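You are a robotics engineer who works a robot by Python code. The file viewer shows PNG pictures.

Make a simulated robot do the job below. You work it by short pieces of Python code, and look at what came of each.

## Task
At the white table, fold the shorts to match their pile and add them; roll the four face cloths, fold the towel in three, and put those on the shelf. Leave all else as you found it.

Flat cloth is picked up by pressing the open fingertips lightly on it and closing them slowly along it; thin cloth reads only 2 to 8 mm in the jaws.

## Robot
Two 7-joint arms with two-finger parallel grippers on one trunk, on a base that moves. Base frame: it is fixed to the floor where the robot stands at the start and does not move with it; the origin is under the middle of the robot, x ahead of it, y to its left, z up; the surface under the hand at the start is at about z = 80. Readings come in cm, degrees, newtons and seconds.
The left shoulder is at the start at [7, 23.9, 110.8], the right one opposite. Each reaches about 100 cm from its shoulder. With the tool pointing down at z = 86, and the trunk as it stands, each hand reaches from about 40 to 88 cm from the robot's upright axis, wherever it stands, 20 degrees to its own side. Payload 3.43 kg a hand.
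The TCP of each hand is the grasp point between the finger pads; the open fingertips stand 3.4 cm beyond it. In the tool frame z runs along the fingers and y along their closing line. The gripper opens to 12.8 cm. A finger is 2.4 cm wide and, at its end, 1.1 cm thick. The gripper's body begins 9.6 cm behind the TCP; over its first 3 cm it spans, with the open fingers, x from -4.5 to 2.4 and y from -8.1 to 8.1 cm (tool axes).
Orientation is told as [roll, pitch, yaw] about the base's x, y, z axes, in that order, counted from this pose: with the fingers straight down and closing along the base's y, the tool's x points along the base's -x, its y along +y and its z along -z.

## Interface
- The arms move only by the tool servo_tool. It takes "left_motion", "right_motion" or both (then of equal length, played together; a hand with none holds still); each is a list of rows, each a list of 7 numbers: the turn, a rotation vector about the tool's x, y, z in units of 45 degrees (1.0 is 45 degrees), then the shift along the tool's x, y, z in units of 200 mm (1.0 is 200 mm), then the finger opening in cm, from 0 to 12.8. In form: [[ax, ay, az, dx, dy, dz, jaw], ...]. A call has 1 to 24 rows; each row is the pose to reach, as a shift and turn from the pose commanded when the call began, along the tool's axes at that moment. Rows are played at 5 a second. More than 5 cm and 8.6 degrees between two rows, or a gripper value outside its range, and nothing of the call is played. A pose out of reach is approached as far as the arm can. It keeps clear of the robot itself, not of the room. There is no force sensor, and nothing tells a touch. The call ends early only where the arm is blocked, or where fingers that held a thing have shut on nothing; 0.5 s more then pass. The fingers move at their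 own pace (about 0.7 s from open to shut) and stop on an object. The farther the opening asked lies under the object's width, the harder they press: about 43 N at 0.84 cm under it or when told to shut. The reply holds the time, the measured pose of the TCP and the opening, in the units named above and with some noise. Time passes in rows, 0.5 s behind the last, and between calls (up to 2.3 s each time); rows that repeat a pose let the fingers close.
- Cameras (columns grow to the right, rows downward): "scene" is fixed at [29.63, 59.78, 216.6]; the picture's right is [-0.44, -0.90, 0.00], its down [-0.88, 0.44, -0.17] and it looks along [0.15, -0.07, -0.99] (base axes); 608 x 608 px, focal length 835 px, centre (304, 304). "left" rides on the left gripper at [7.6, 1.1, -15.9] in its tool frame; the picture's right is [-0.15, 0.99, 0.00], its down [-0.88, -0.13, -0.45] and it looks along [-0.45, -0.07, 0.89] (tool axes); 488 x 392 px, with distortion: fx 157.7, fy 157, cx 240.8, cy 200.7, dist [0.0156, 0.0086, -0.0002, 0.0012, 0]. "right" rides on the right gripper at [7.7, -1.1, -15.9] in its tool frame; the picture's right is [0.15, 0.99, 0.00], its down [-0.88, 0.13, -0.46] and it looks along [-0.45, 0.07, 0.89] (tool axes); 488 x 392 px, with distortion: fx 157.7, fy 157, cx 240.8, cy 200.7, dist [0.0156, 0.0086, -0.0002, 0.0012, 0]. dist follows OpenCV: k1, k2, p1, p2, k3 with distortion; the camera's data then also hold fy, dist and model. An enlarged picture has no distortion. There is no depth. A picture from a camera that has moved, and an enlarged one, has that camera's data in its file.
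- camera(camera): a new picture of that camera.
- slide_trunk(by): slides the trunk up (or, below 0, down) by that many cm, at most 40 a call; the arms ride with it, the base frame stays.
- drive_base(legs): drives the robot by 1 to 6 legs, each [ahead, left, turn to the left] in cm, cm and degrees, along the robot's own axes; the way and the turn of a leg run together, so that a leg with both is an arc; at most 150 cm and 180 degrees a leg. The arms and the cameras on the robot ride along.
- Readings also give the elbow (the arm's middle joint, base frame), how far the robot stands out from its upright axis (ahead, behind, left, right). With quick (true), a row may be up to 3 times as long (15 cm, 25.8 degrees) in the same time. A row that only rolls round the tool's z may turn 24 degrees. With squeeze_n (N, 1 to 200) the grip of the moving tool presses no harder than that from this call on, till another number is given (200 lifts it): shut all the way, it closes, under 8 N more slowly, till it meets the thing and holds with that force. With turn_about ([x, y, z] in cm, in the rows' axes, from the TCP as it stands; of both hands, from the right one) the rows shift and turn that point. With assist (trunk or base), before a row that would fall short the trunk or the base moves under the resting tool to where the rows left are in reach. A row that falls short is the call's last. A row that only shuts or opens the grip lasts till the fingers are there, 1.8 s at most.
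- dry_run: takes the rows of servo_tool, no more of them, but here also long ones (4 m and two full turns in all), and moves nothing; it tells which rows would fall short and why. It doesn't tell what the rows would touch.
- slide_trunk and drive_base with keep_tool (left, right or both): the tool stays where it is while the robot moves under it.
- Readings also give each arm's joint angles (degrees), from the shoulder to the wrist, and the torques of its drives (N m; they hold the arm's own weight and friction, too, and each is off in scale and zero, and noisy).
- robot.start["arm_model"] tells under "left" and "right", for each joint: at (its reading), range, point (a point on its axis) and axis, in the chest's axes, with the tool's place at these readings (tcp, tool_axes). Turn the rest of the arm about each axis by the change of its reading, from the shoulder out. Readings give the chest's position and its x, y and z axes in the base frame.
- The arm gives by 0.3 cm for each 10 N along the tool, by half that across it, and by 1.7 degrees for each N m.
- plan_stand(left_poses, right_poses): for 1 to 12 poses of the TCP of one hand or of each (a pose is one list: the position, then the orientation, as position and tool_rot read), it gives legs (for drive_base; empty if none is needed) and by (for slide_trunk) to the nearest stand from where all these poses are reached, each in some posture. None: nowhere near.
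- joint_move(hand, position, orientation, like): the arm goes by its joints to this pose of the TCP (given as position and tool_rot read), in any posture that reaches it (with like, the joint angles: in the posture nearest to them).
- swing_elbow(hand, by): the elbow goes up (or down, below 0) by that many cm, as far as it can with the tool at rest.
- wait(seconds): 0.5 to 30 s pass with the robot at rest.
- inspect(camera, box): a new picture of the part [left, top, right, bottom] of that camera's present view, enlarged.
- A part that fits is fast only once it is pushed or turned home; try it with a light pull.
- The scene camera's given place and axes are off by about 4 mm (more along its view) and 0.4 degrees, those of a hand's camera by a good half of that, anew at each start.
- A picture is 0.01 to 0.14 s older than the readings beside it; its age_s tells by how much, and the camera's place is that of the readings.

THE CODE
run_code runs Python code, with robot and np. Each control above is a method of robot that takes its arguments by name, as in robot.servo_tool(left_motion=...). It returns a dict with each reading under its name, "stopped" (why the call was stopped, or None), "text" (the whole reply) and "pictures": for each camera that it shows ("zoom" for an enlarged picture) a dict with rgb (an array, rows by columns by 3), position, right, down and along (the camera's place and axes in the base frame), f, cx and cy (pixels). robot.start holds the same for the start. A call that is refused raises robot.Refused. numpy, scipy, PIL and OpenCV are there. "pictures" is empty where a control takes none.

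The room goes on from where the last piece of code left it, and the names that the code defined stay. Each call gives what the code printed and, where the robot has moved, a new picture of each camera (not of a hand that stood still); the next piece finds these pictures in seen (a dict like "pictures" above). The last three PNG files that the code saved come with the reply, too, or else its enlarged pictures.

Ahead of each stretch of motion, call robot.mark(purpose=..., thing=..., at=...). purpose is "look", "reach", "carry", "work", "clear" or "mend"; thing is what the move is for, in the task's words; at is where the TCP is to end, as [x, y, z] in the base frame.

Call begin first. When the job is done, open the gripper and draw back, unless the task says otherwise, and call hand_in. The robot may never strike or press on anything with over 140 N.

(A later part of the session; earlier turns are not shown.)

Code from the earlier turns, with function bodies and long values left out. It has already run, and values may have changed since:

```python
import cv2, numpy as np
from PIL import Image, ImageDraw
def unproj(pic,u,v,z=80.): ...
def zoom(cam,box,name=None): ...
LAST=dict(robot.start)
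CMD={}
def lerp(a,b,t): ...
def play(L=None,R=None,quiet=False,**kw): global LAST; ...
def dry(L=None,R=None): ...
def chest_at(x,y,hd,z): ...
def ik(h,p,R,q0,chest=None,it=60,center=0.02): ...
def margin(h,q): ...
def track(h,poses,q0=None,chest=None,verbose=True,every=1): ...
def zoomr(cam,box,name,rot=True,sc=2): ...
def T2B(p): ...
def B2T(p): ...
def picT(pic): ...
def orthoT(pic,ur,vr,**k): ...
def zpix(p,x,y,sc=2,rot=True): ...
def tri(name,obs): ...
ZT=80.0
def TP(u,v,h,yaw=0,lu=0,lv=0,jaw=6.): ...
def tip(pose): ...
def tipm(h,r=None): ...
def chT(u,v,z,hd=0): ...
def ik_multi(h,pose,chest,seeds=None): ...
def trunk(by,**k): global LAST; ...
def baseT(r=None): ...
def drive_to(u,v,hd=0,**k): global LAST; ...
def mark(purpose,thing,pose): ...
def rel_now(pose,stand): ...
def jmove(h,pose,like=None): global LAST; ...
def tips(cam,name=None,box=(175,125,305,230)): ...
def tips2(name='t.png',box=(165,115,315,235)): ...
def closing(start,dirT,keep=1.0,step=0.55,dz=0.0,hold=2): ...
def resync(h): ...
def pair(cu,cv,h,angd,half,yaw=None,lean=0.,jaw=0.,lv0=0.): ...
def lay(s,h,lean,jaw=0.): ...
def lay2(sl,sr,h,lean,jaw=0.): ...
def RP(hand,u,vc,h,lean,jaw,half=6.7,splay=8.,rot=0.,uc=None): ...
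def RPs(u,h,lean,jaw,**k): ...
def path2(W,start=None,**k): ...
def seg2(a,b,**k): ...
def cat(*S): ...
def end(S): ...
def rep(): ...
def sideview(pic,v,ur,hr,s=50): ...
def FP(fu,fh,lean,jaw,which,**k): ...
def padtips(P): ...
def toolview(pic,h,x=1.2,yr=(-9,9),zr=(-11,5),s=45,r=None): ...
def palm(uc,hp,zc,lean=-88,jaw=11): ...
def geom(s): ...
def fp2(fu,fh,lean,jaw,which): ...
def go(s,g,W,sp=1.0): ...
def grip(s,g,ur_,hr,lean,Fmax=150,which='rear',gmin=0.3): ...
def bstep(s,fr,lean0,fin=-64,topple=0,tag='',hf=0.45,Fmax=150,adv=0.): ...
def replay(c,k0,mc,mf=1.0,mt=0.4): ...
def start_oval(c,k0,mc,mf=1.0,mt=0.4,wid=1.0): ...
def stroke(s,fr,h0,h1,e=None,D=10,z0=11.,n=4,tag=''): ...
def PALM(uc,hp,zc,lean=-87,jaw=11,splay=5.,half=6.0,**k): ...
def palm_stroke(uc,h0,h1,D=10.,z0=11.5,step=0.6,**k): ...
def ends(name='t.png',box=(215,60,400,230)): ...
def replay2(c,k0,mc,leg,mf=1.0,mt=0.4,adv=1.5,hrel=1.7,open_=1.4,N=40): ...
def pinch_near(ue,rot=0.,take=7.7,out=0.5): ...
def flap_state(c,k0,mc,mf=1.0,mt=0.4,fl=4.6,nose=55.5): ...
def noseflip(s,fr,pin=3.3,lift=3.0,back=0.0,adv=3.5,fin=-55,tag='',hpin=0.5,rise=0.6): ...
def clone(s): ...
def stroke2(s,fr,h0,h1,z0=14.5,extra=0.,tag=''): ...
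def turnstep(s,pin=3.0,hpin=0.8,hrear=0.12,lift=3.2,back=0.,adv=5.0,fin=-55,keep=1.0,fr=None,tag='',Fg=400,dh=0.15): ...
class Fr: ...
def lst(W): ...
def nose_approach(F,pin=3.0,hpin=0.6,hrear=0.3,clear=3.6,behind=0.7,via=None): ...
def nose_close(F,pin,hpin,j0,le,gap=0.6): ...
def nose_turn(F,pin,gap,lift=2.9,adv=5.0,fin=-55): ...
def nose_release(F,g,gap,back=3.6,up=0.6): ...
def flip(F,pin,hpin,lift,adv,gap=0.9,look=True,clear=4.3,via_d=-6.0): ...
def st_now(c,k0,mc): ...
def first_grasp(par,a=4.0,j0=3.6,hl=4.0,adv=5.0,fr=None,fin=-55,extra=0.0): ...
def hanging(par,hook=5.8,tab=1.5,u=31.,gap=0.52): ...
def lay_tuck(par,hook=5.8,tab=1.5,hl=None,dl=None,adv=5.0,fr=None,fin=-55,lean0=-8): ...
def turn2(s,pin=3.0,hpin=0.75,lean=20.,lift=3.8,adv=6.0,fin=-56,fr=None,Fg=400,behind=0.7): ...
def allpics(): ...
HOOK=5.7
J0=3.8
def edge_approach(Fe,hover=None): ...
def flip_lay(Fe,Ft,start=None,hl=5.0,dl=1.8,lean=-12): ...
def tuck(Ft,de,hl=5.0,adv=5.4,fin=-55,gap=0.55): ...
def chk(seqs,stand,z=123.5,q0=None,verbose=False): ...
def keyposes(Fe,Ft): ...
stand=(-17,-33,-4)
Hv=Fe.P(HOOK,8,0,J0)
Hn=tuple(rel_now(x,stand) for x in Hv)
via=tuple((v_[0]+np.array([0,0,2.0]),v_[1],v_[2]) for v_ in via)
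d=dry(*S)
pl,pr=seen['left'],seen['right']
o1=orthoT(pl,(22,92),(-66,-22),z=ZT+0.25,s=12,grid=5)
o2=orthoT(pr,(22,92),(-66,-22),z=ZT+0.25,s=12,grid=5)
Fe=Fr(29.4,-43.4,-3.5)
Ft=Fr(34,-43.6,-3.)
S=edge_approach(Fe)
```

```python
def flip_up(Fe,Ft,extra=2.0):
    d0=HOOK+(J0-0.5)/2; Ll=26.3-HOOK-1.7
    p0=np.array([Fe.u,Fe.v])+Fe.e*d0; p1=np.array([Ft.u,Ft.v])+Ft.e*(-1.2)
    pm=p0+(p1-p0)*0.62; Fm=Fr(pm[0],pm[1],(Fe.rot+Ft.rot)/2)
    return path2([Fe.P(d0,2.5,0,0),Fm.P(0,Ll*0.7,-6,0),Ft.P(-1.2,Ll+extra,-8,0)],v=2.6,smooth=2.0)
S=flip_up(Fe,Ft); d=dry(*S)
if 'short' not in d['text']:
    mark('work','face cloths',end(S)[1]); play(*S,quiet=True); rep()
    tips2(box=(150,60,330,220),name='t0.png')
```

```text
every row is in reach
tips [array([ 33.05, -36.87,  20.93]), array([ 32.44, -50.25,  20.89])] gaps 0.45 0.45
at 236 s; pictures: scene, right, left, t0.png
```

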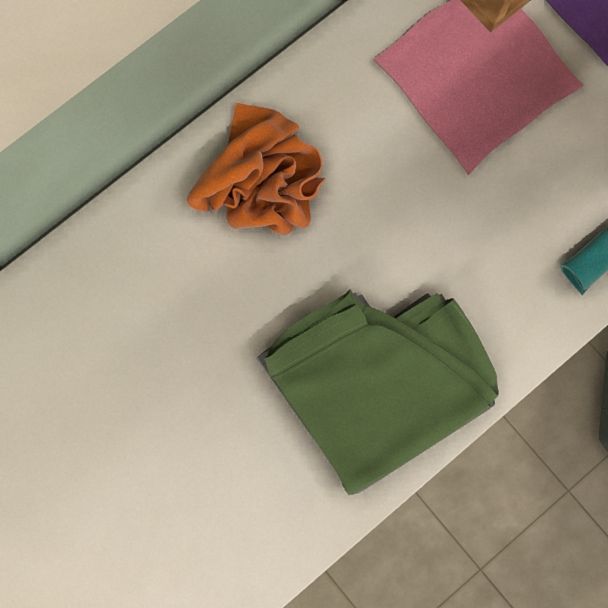

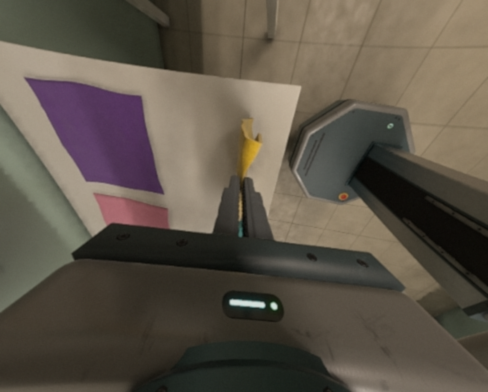

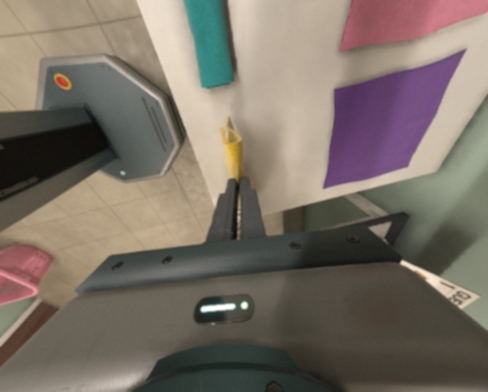

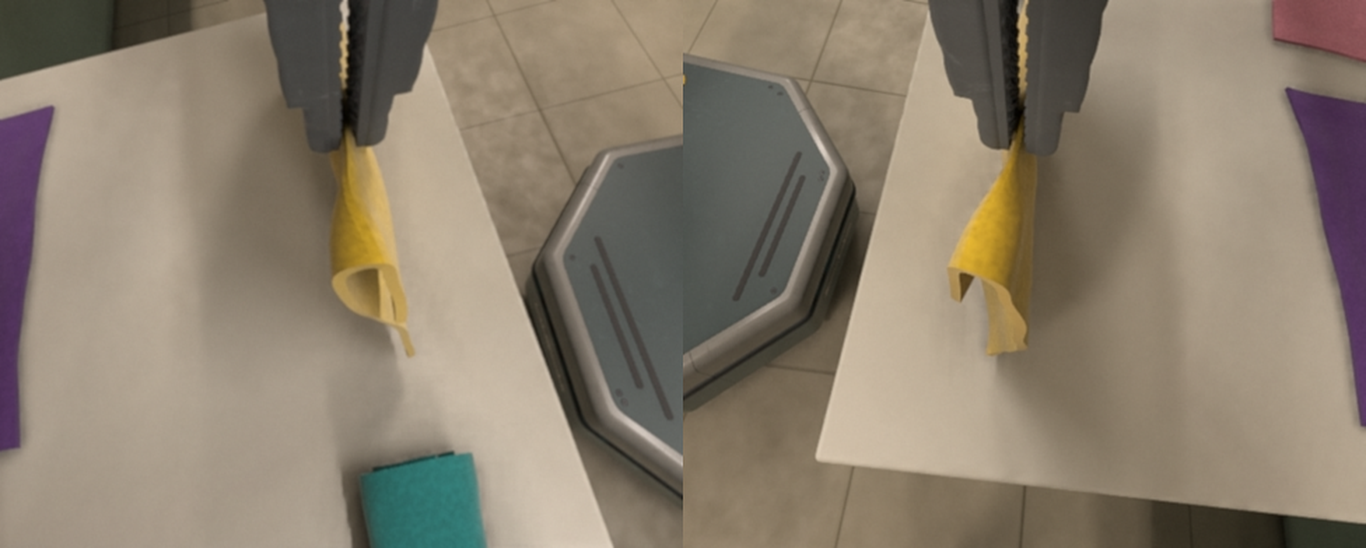

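```python
def lay(Ft,hl=5.0,dl=1.8,lean=-14):
    Ll=26.3-HOOK-1.7; de=Ll-hl+dl
    return path2([Ft.P(2.8,Ll-1.1,-8,0),Ft.P(de,hl,lean,0)],v=2.2,smooth=1.5),de
S,de=lay(Ft); mark('work','face cloths',end(S)[1]); play(*S,quiet=True); rep()
tips2(box=(150,80,330,224),name='t0.png')
```

```text
tips [array([ 49.99, -37.7 ,   4.97]), array([ 49.32, -51.12,   4.98])] gaps 0.45 0.45
at 239 s; pictures: scene, right, left, t0.png
```

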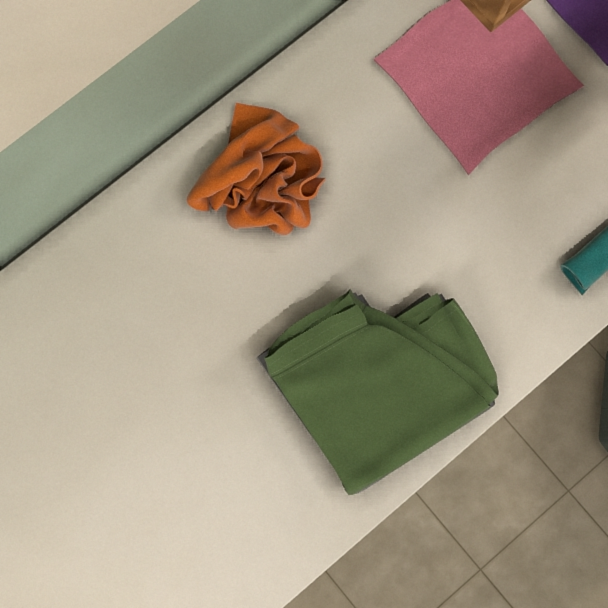

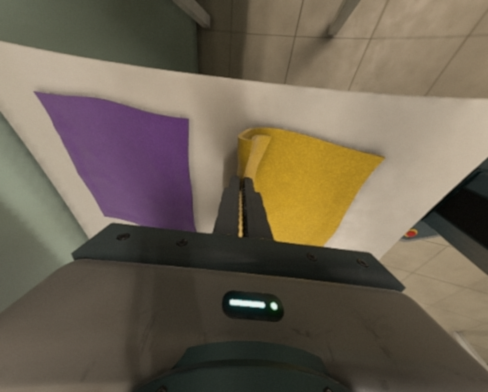

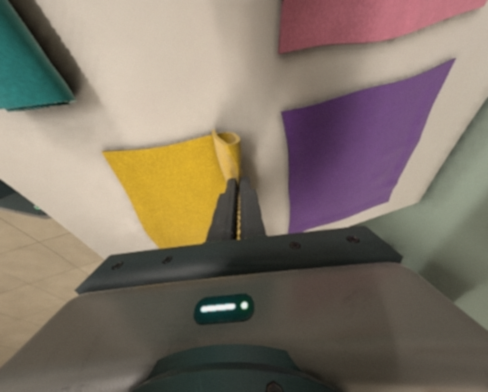

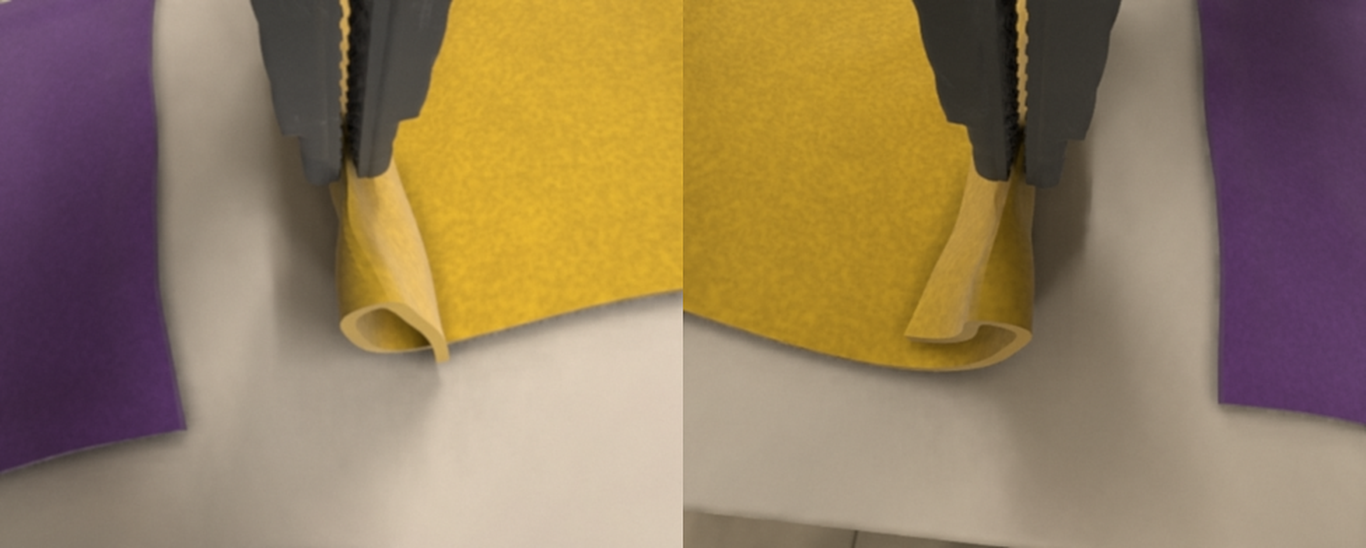

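```python
a=zoom('left',(195,118,265,174)); b=zoom('right',(222,118,292,174))
im=np.hstack([a['rgb'][::-1,::-1],b['rgb'][::-1,::-1]]); Image.fromarray(im).resize((1464,588),Image.LANCZOS).save('t0.png')
pl,pr=seen['left'],seen['right']
o1=orthoT(pl,(28,60),(-62,-26),z=ZT+0.25,s=16,grid=5); o2=orthoT(pr,(28,60),(-62,-26),z=ZT+0.25,s=16,grid=5)
Image.fromarray(np.hstack([o1,o2])).save('o.png')
```

```text
at 239 s; pictures: t0.png, o.png
```

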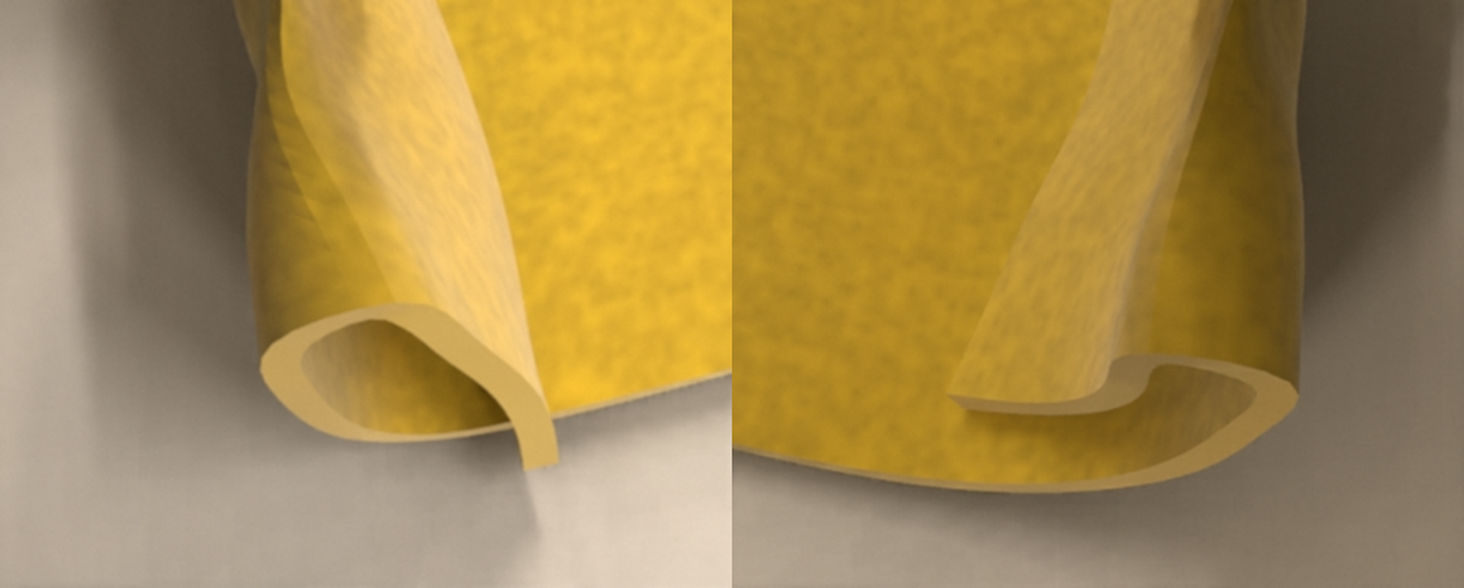

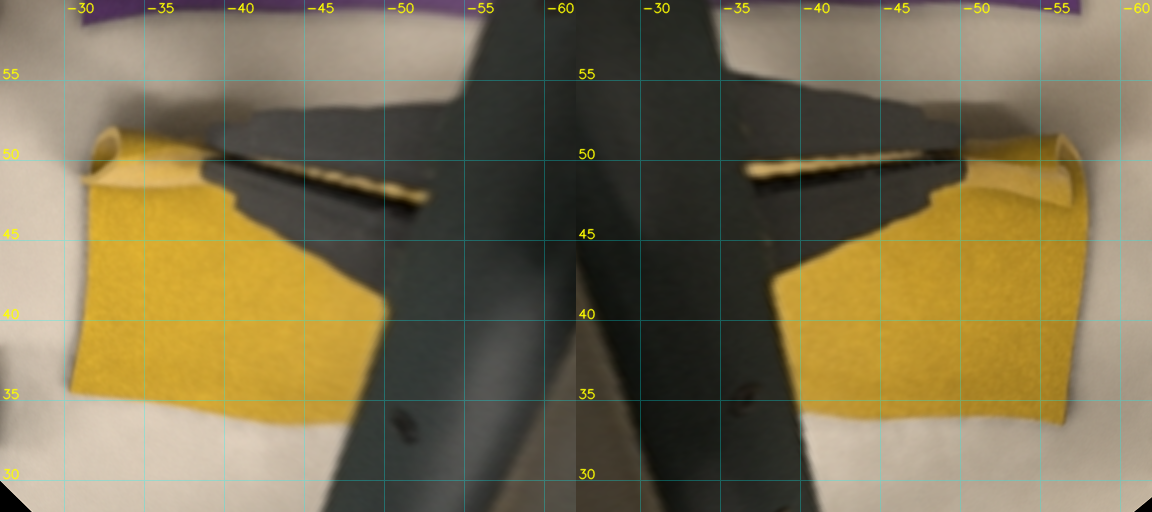

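```python
A=path2([Ft.P(de+0.4,6.8,-20,0)],v=1.0)
B=path2([Ft.P(de-1.4,4.9,-37,0)],start=end(A),v=0.8,w=6)
mark('work','face cloths',end(B)[1]); play(*cat(A,B),quiet=True); rep()
a=zoom('left',(195,112,275,176)); b=zoom('right',(210,112,290,176))
im=np.hstack([a['rgb'][::-1,::-1],b['rgb'][::-1,::-1]]); Image.fromarray(im).resize((1464,588),Image.LANCZOS).save('t0.png')
```

```text
tips [array([ 48.61, -37.63,   4.91]), array([ 47.91, -51.03,   4.89])] gaps 0.45 0.45
at 241 s; pictures: scene, right, left, t0.png
```

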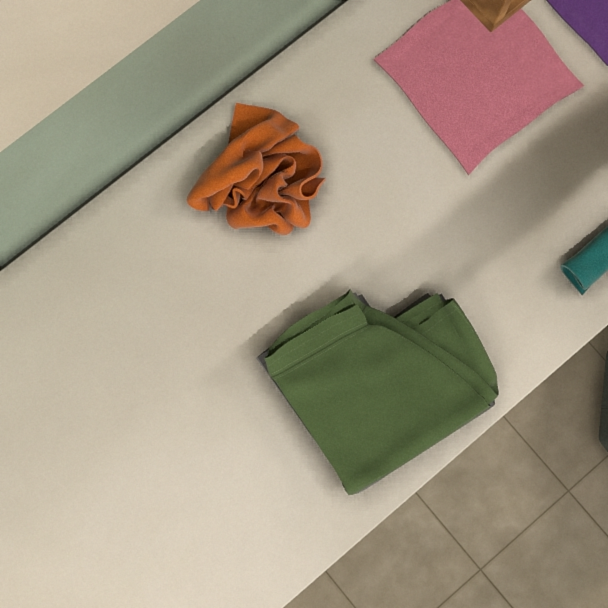

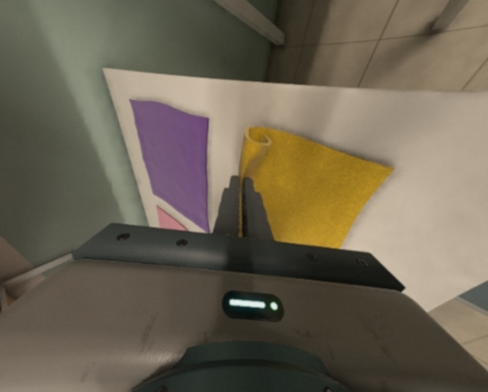

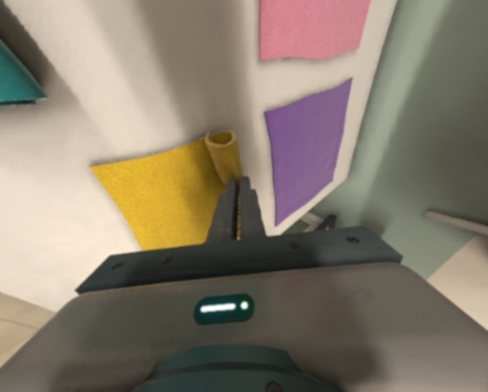

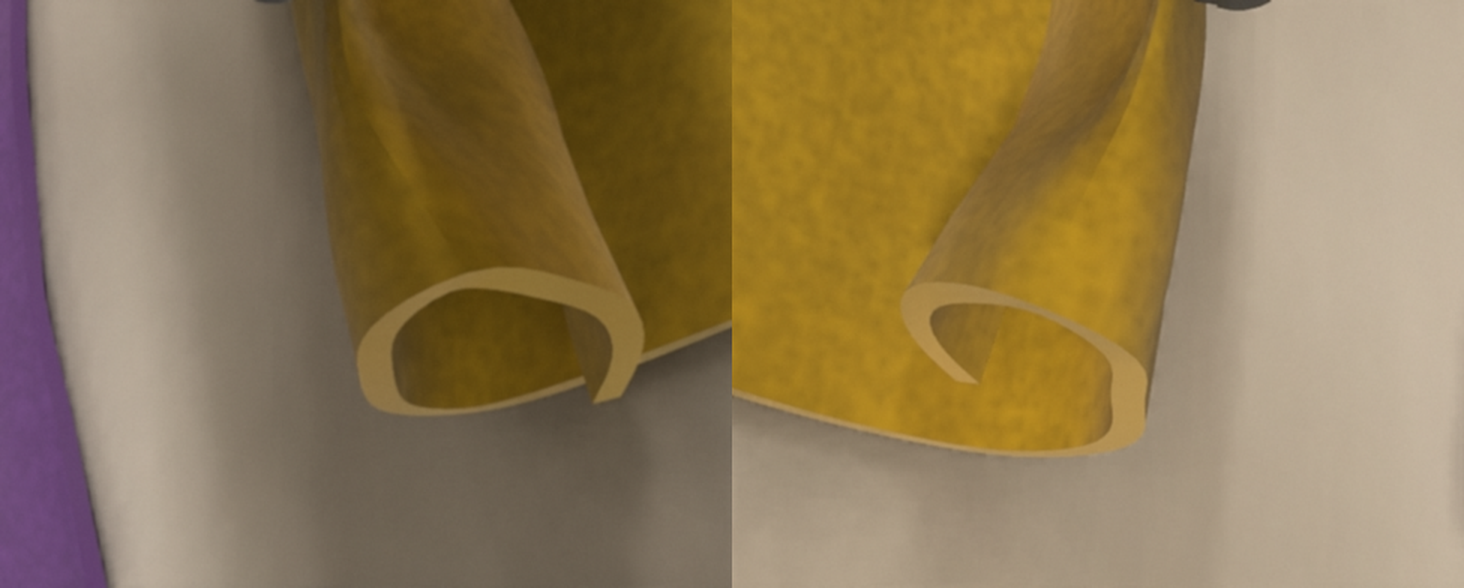

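```python
g=(de-5.1,1.8,-55)
S=path2([Ft.P(de-3.2,3.3,-48,0),Ft.P(*g,0)],v=1.0,w=7,smooth=0.6)
mark('work','face cloths',end(S)[1]); play(*S,quiet=True); rep()
tips2(box=(180,100,305,205),name='t0.png')
```

```text
tips [array([ 44.91, -37.49,   1.82]), array([ 44.2 , -50.83,   1.78])] gaps 0.43 0.45
at 243 s; pictures: scene, right, left, t0.png
```

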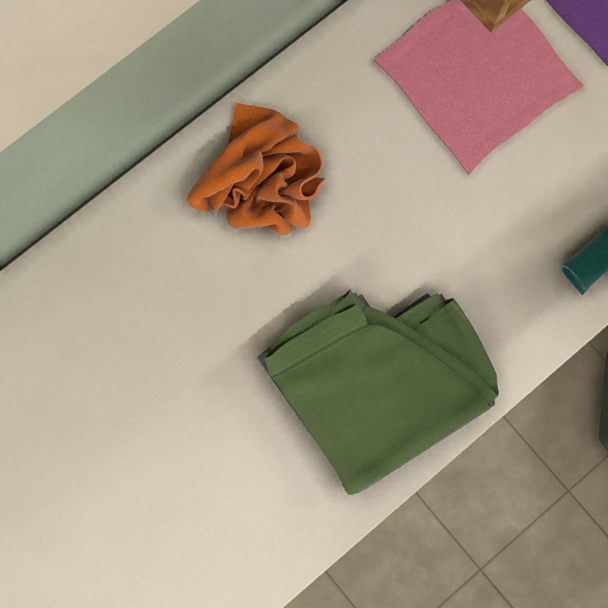

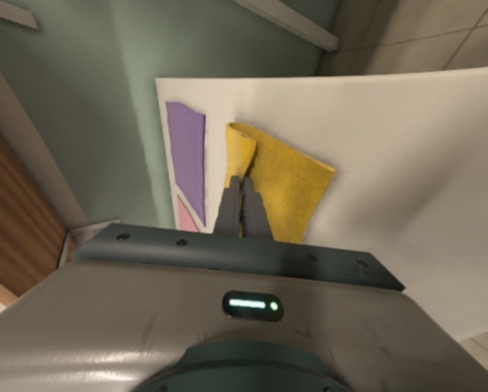

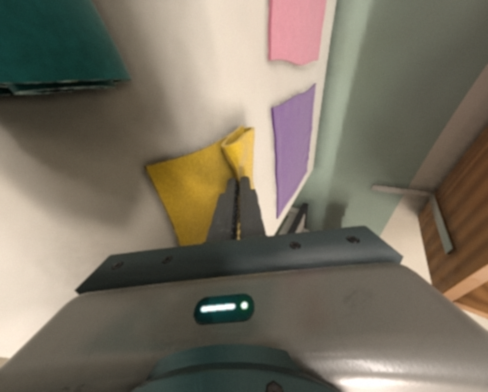

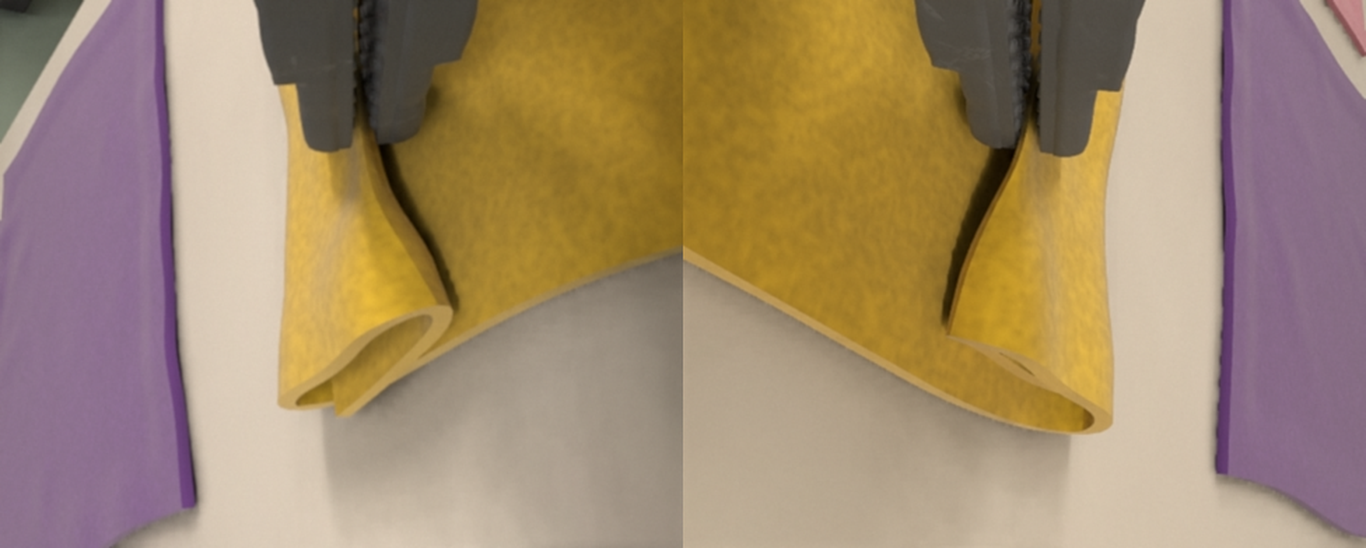

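```python
S=nose_release(Ft,g,0.5,back=2.8,up=1.4)
mark('clear','face cloths',end(S)[1]); play(*S,quiet=True); rep()
tips2(box=(180,90,305,195),name='t0.png')
def meas(ur,vr,z=1.2,s=16,name='o.png'):
    pl=robot.camera(camera='left')['pictures']['left']; pr=robot.camera(camera='right')['pictures']['right']
    o1=orthoT(pl,ur,vr,z=ZT+z,s=s,grid=5); o2=orthoT(pr,ur,vr,z=ZT+z,s=s,grid=5)
    Image.fromarray(np.hstack([o1,o2])).save(name); return pl,pr
pl,pr=meas((28,60),(-62,-26))
```

```text
tips [array([ 43.22, -37.36,   4.35]), array([ 42.58, -50.78,   4.34])] gaps 3.66 3.74
at 245 s; pictures: scene, right, left, t0.png, o.png
```

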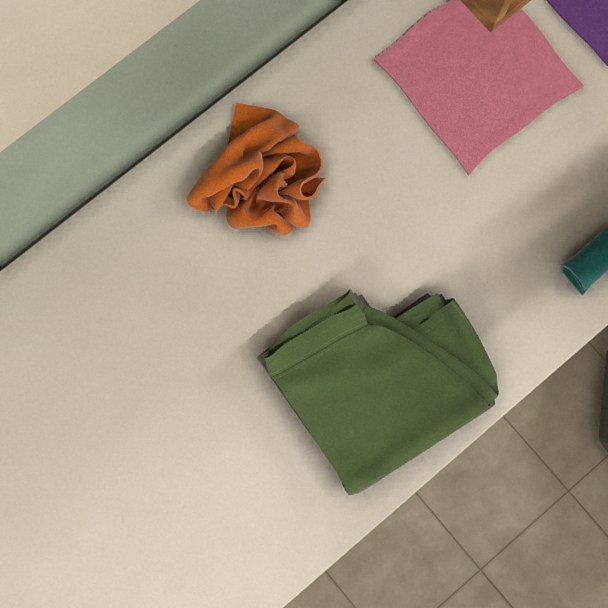

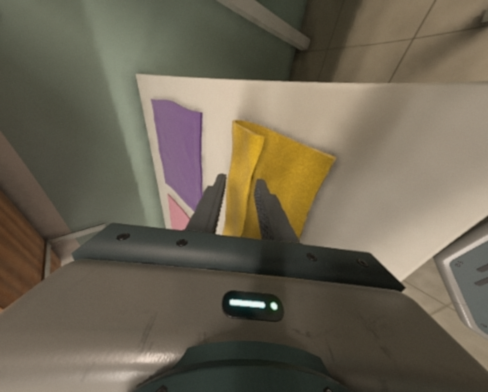

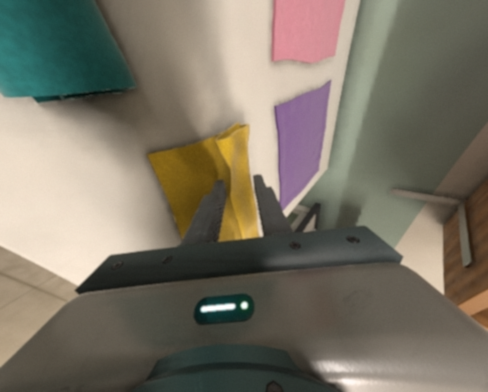

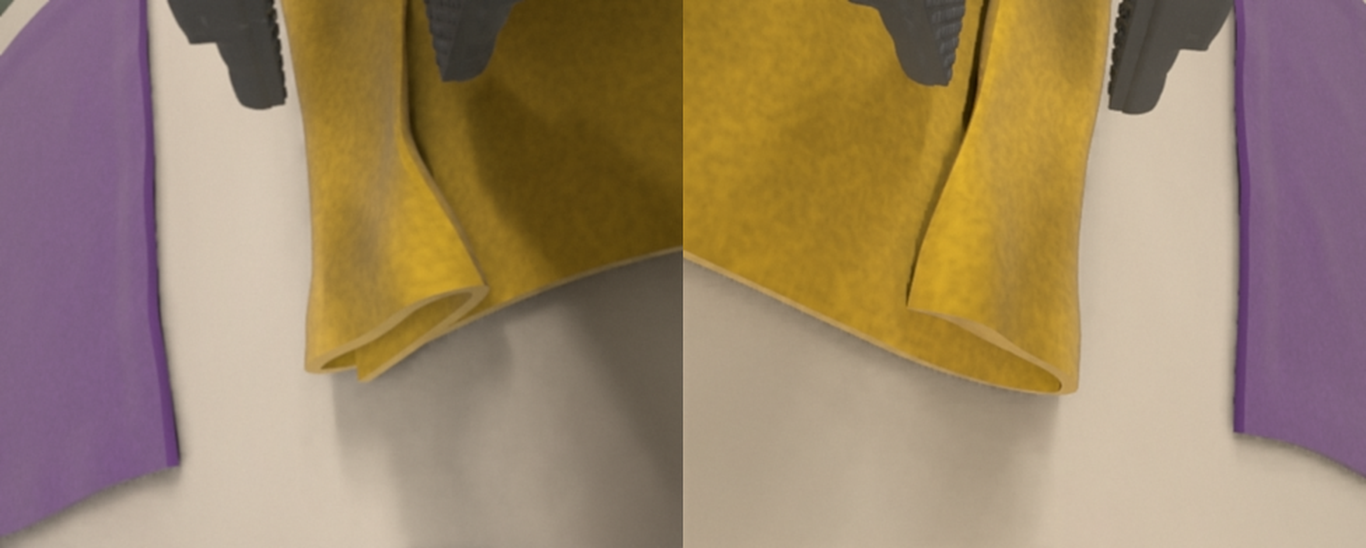

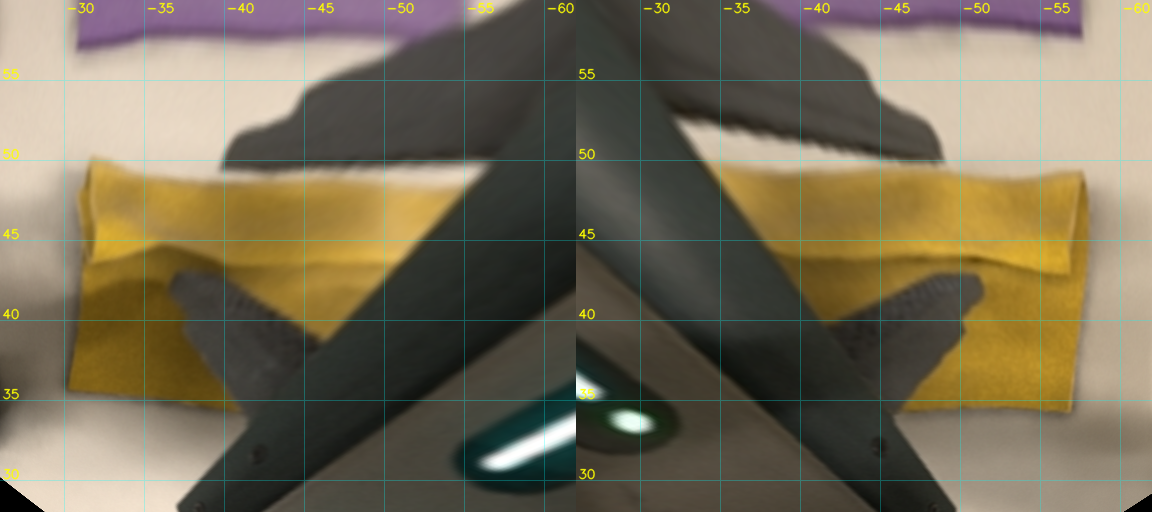

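```python
def nose_close2(F,pin,hpin,j0,le,gap=0.8,le1=14.):
    js=list(np.linspace(j0,1.3,max(2,int(np.ceil((j0-1.3)/0.55))+1))[1:])+[0.65,0.,0.,0.]
    return lst([F.F(-pin,hpin,le+(le1-le)*(j0-max(j,gap))/(j0-gap),j,gap=max(j,gap)) for j in js])
def flip2(F,pin,hpin,lift,adv,gap=0.8,clear=3.6,via_d=-5.6,le1=14.,look=True,fin=-55,test=True):
    S,j0,le=nose_approach(F,pin,hpin,clear=clear,via=[F.F(via_d,clear,-28,3.8)])
    S=cat(S,nose_close2(F,pin,hpin,j0,le,gap=gap,le1=le1))
    if test:
        d=dry(*S)
        if 'short' in d['text']: return None
    mark('work','face cloths',F.P(-pin-adv,2,fin,0)[1])
    play(*S,squeeze_n=12,quiet=True); rep()
    gl,gr=LAST['left_finger_gap'],LAST['right_finger_gap']
    if min(gl,gr)<0.3: print('EMPTY'); tips2(box=(195,115,285,205)); return None
    if look: tips2(box=(195,115,290,195),name='t1.png')
    S,g=nose_turn(F,pin,gap,lift=lift,adv=adv,fin=fin)
    play(*S,quiet=True); rep()
    if look: tips2(box=(180,100,305,205),name='t0.png')
    return g
F=Fr(48.9,-44.0,-1.)
g=flip2(F,3.0,0.8,3.6,5.2); print(g)
```

```text
every row is in reach
tips [array([ 46.42, -37.34,   0.86]), array([ 46.19, -50.66,   0.93])] gaps 1.3 1.12
tips [array([ 41.17, -37.2 ,   2.01]), array([ 41.02, -50.59,   1.92])] gaps 1.14 0.82
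(-7.800000000000001, np.float64(1.9558552597901389), -55)
at 252 s; pictures: scene, right, left, t1.png, t0.png
```

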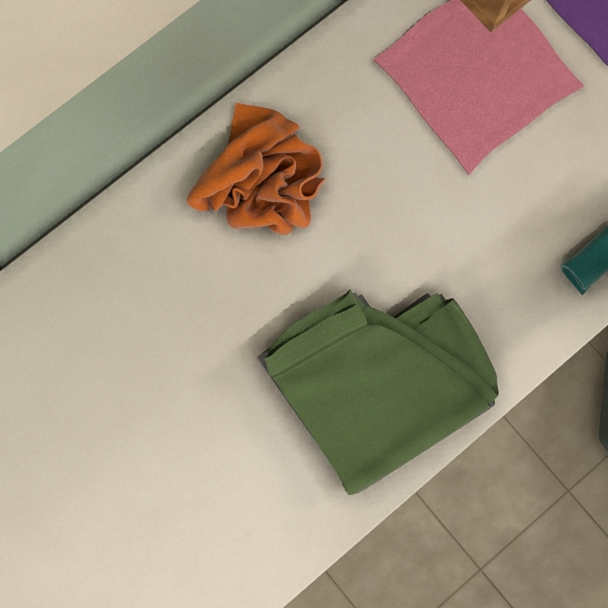

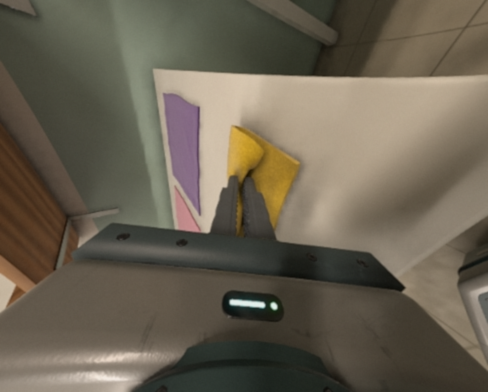

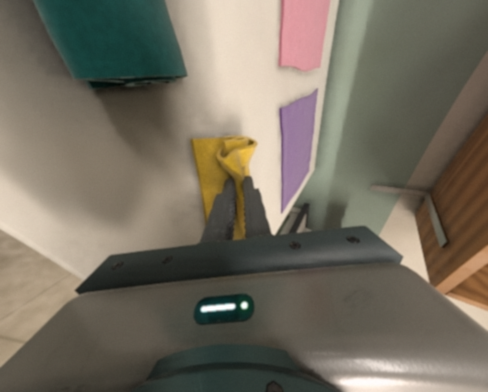

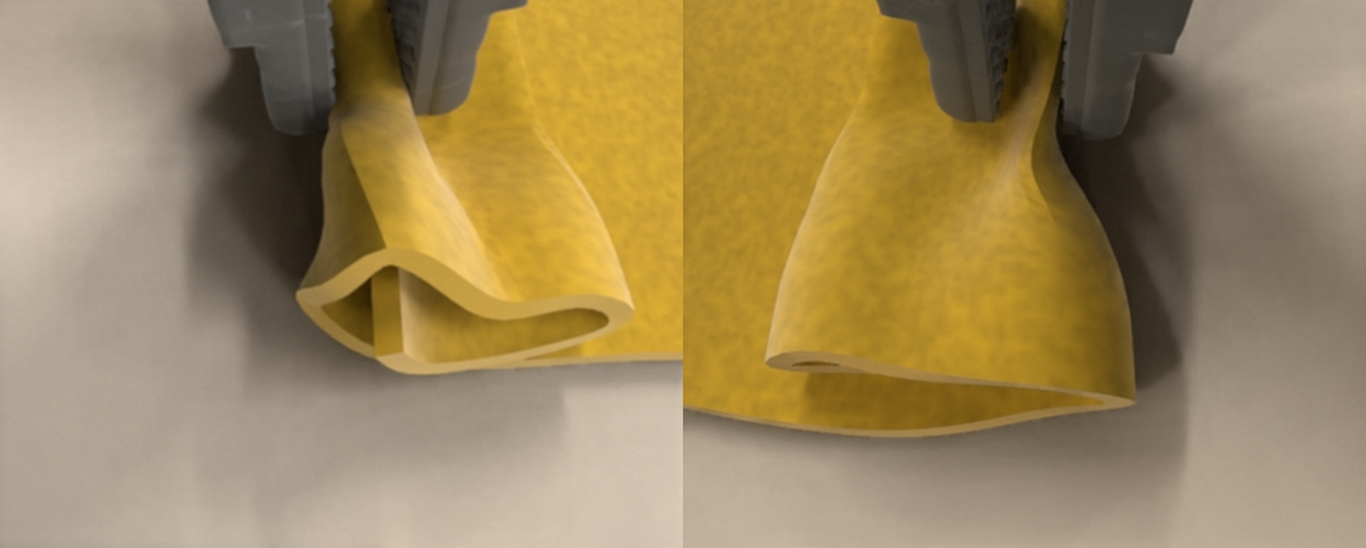

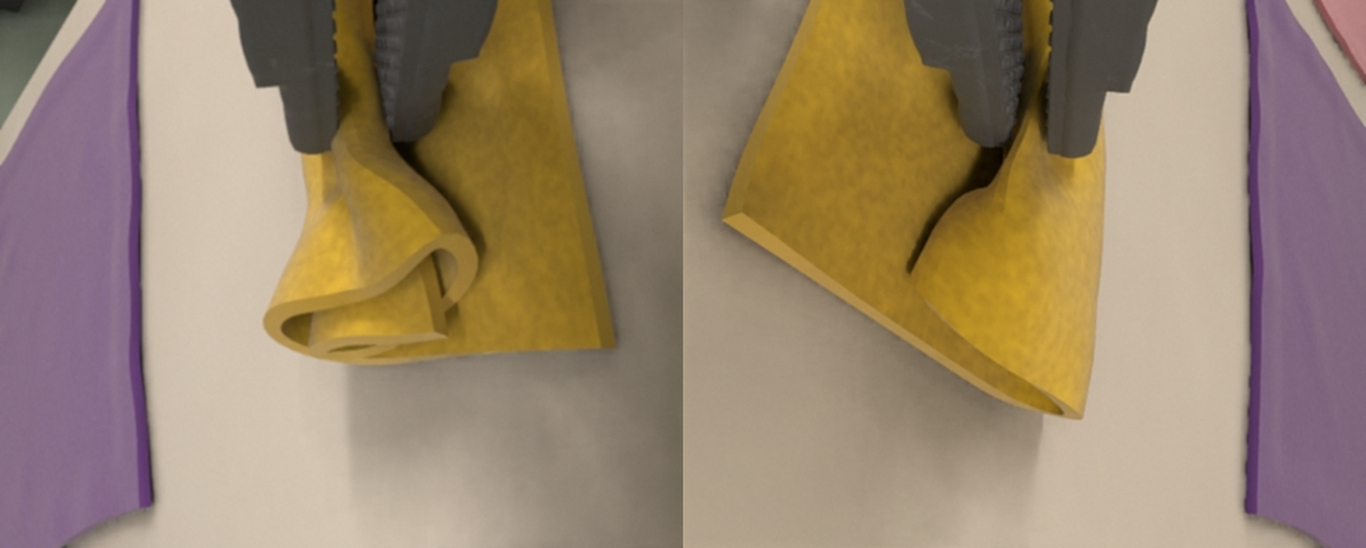

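```python
S=nose_release(F,g,0.9,back=2.6,up=1.6)
mark('clear','face cloths',end(S)[1]); play(*S,quiet=True); rep()
tips2(box=(180,90,305,195),name='t0.png')
pl,pr=meas((28,56),(-62,-26),z=1.4)
```

```text
tips [array([ 39.76, -37.17,   4.63]), array([ 39.48, -50.56,   4.62])] gaps 4.13 4.05
at 254 s; pictures: scene, right, left, t0.png, o.png
```

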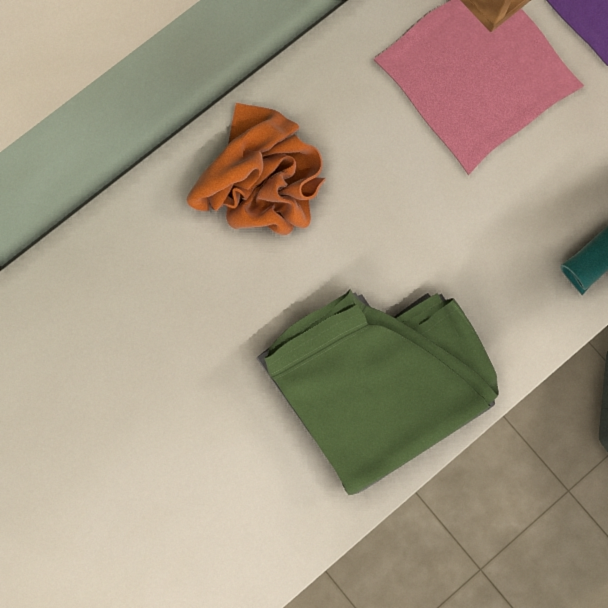

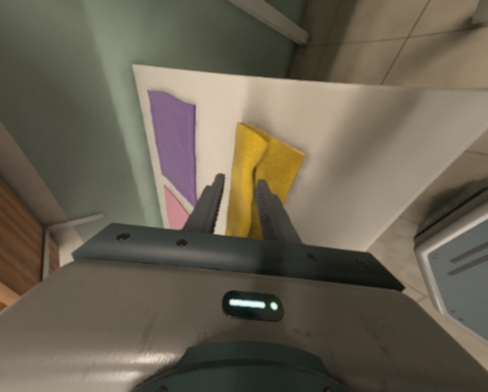

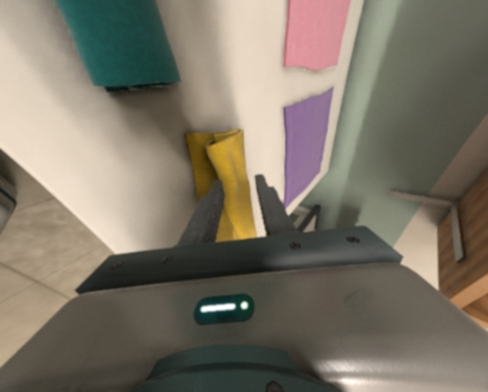

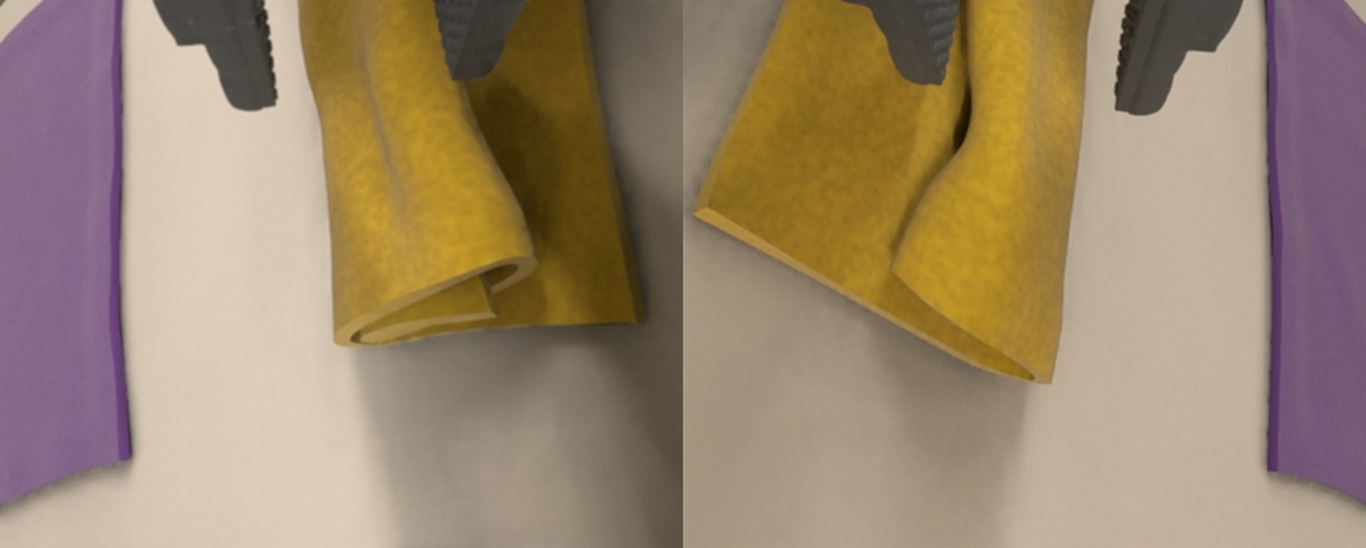

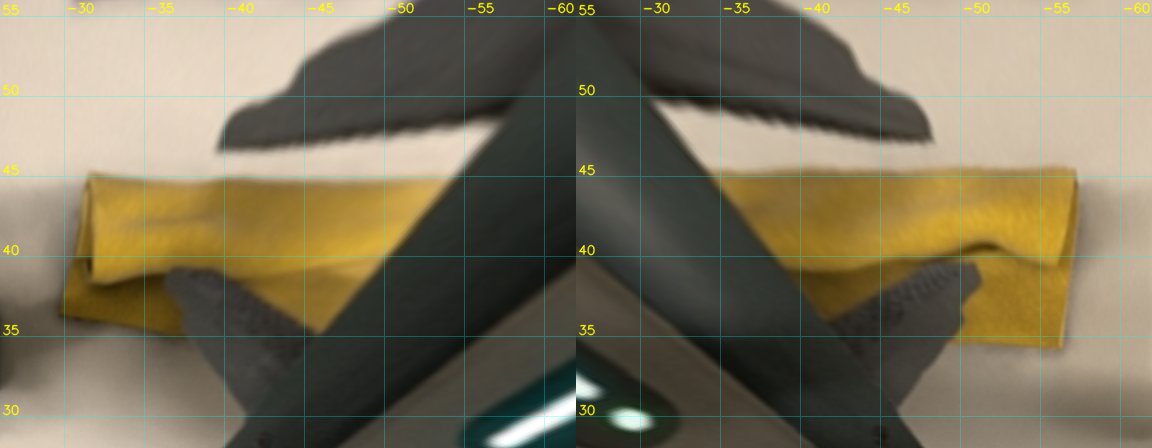

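```python
F=Fr(44.85,-44.0,0.5)
g=flip2(F,3.3,1.0,3.6,5.7,gap=1.0,clear=4.0,le1=16.); print(g)
```

```text
every row is in reach
tips [array([ 42.03, -37.38,   1.09]), array([ 42.05, -50.69,   1.13])] gaps 1.55 1.31
tips [array([ 36.28, -37.39,   2.04]), array([ 36.44, -50.78,   2.01])] gaps 0.93 0.99
(-8.5, np.float64(2.037770464219038), -55)
at 263 s; pictures: scene, right, left, t1.png, t0.png
```

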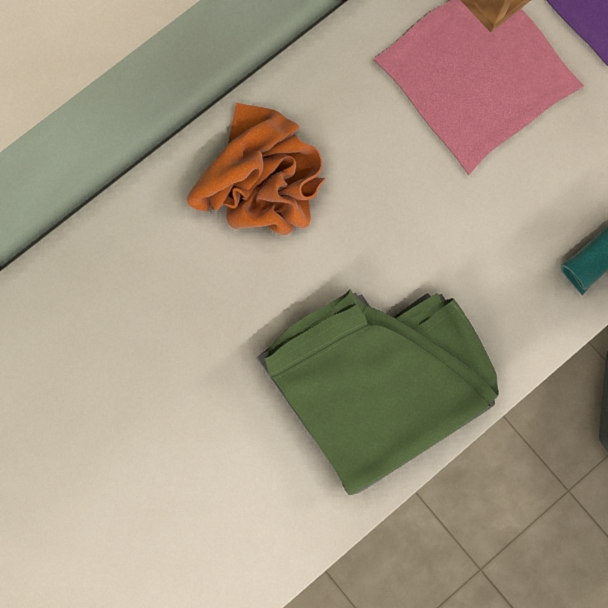

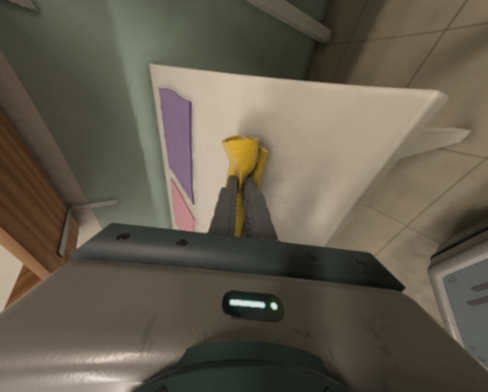

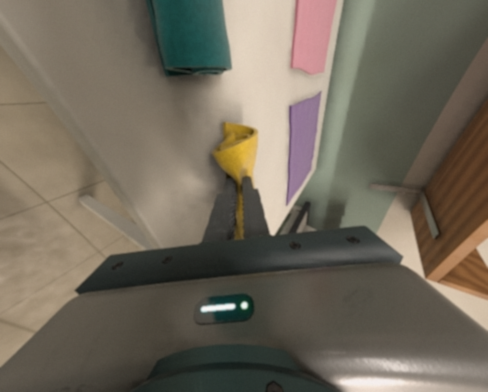

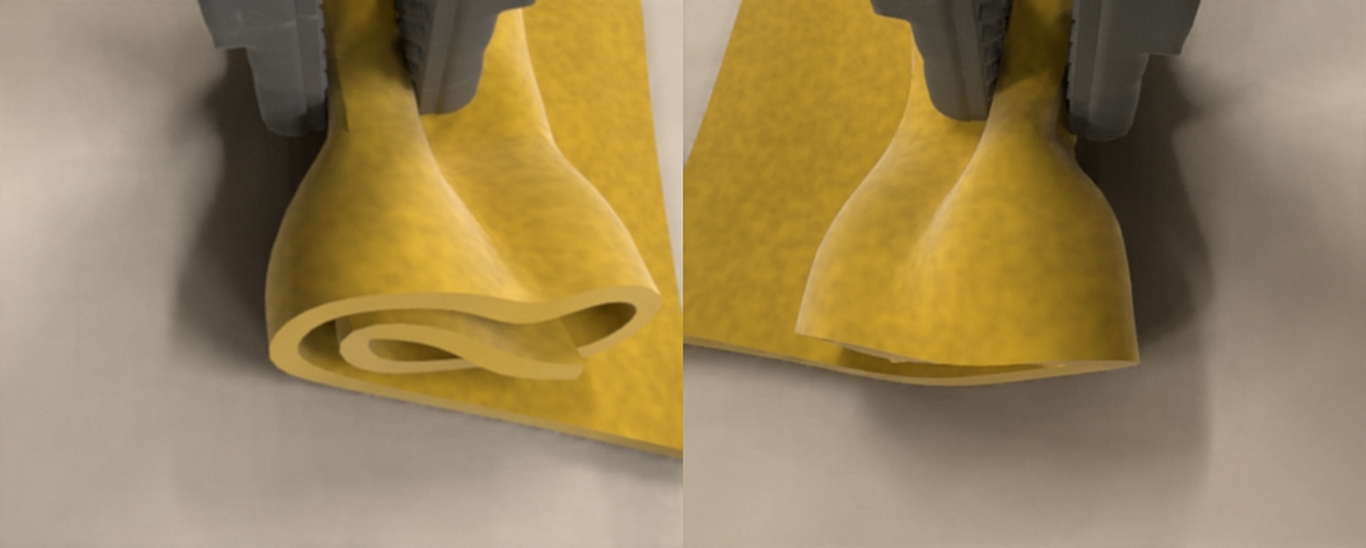

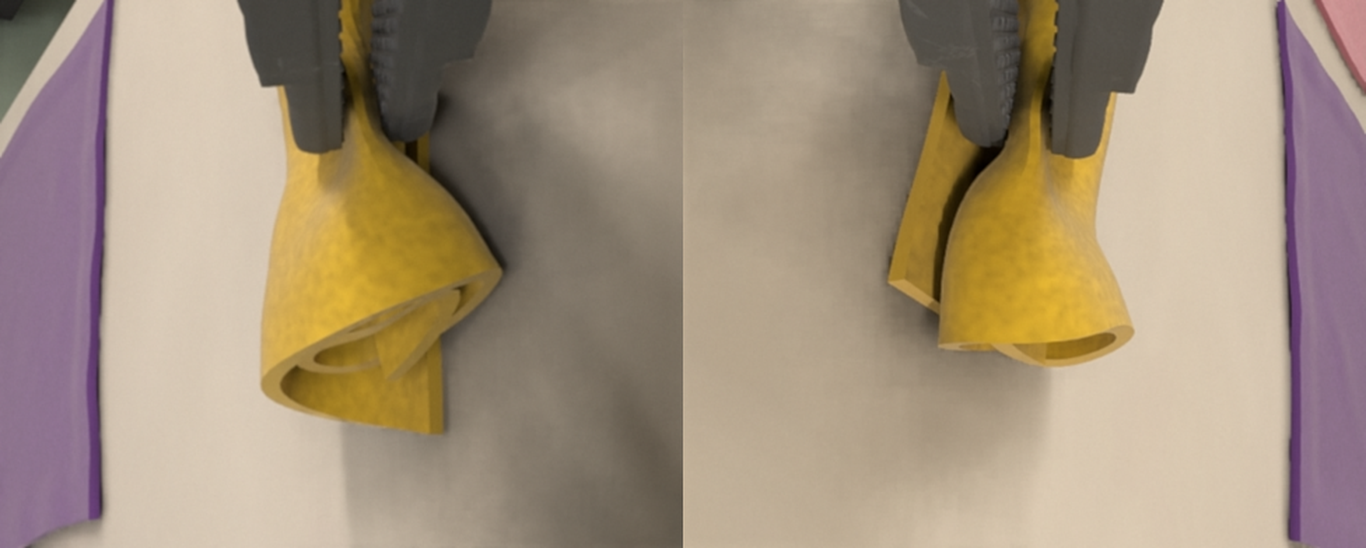

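```python
F2=Fr(44.85-0.75,-44.0,0.5-3.8); g2=(g[0],g[1]-0.05,-57)
A=path2([F2.P(*g2,0)],n=3)
sv=dict(CMD); CMD['left'],CMD['right']=end(A)
B=nose_release(F2,g2,1.0,back=2.6,up=2.0); CMD.update(sv)
d=dry(*cat(A,B))
if 'short' not in d['text']:
    mark('work','face cloths',end(A)[1]); play(*A,quiet=True)
    mark('clear','face cloths',end(B)[1]); play(*B,quiet=True); rep()
    tips2(box=(180,90,305,195),name='t0.png'); pl,pr=meas((24,66),(-62,-22),z=1.4,s=14)
```

```text
every row is in reach
tips [array([ 34.51, -36.75,   5.13]), array([ 33.67, -50.14,   5.14])] gaps 4.22 4.24
at 266 s; pictures: scene, right, left, t0.png, o.png
```

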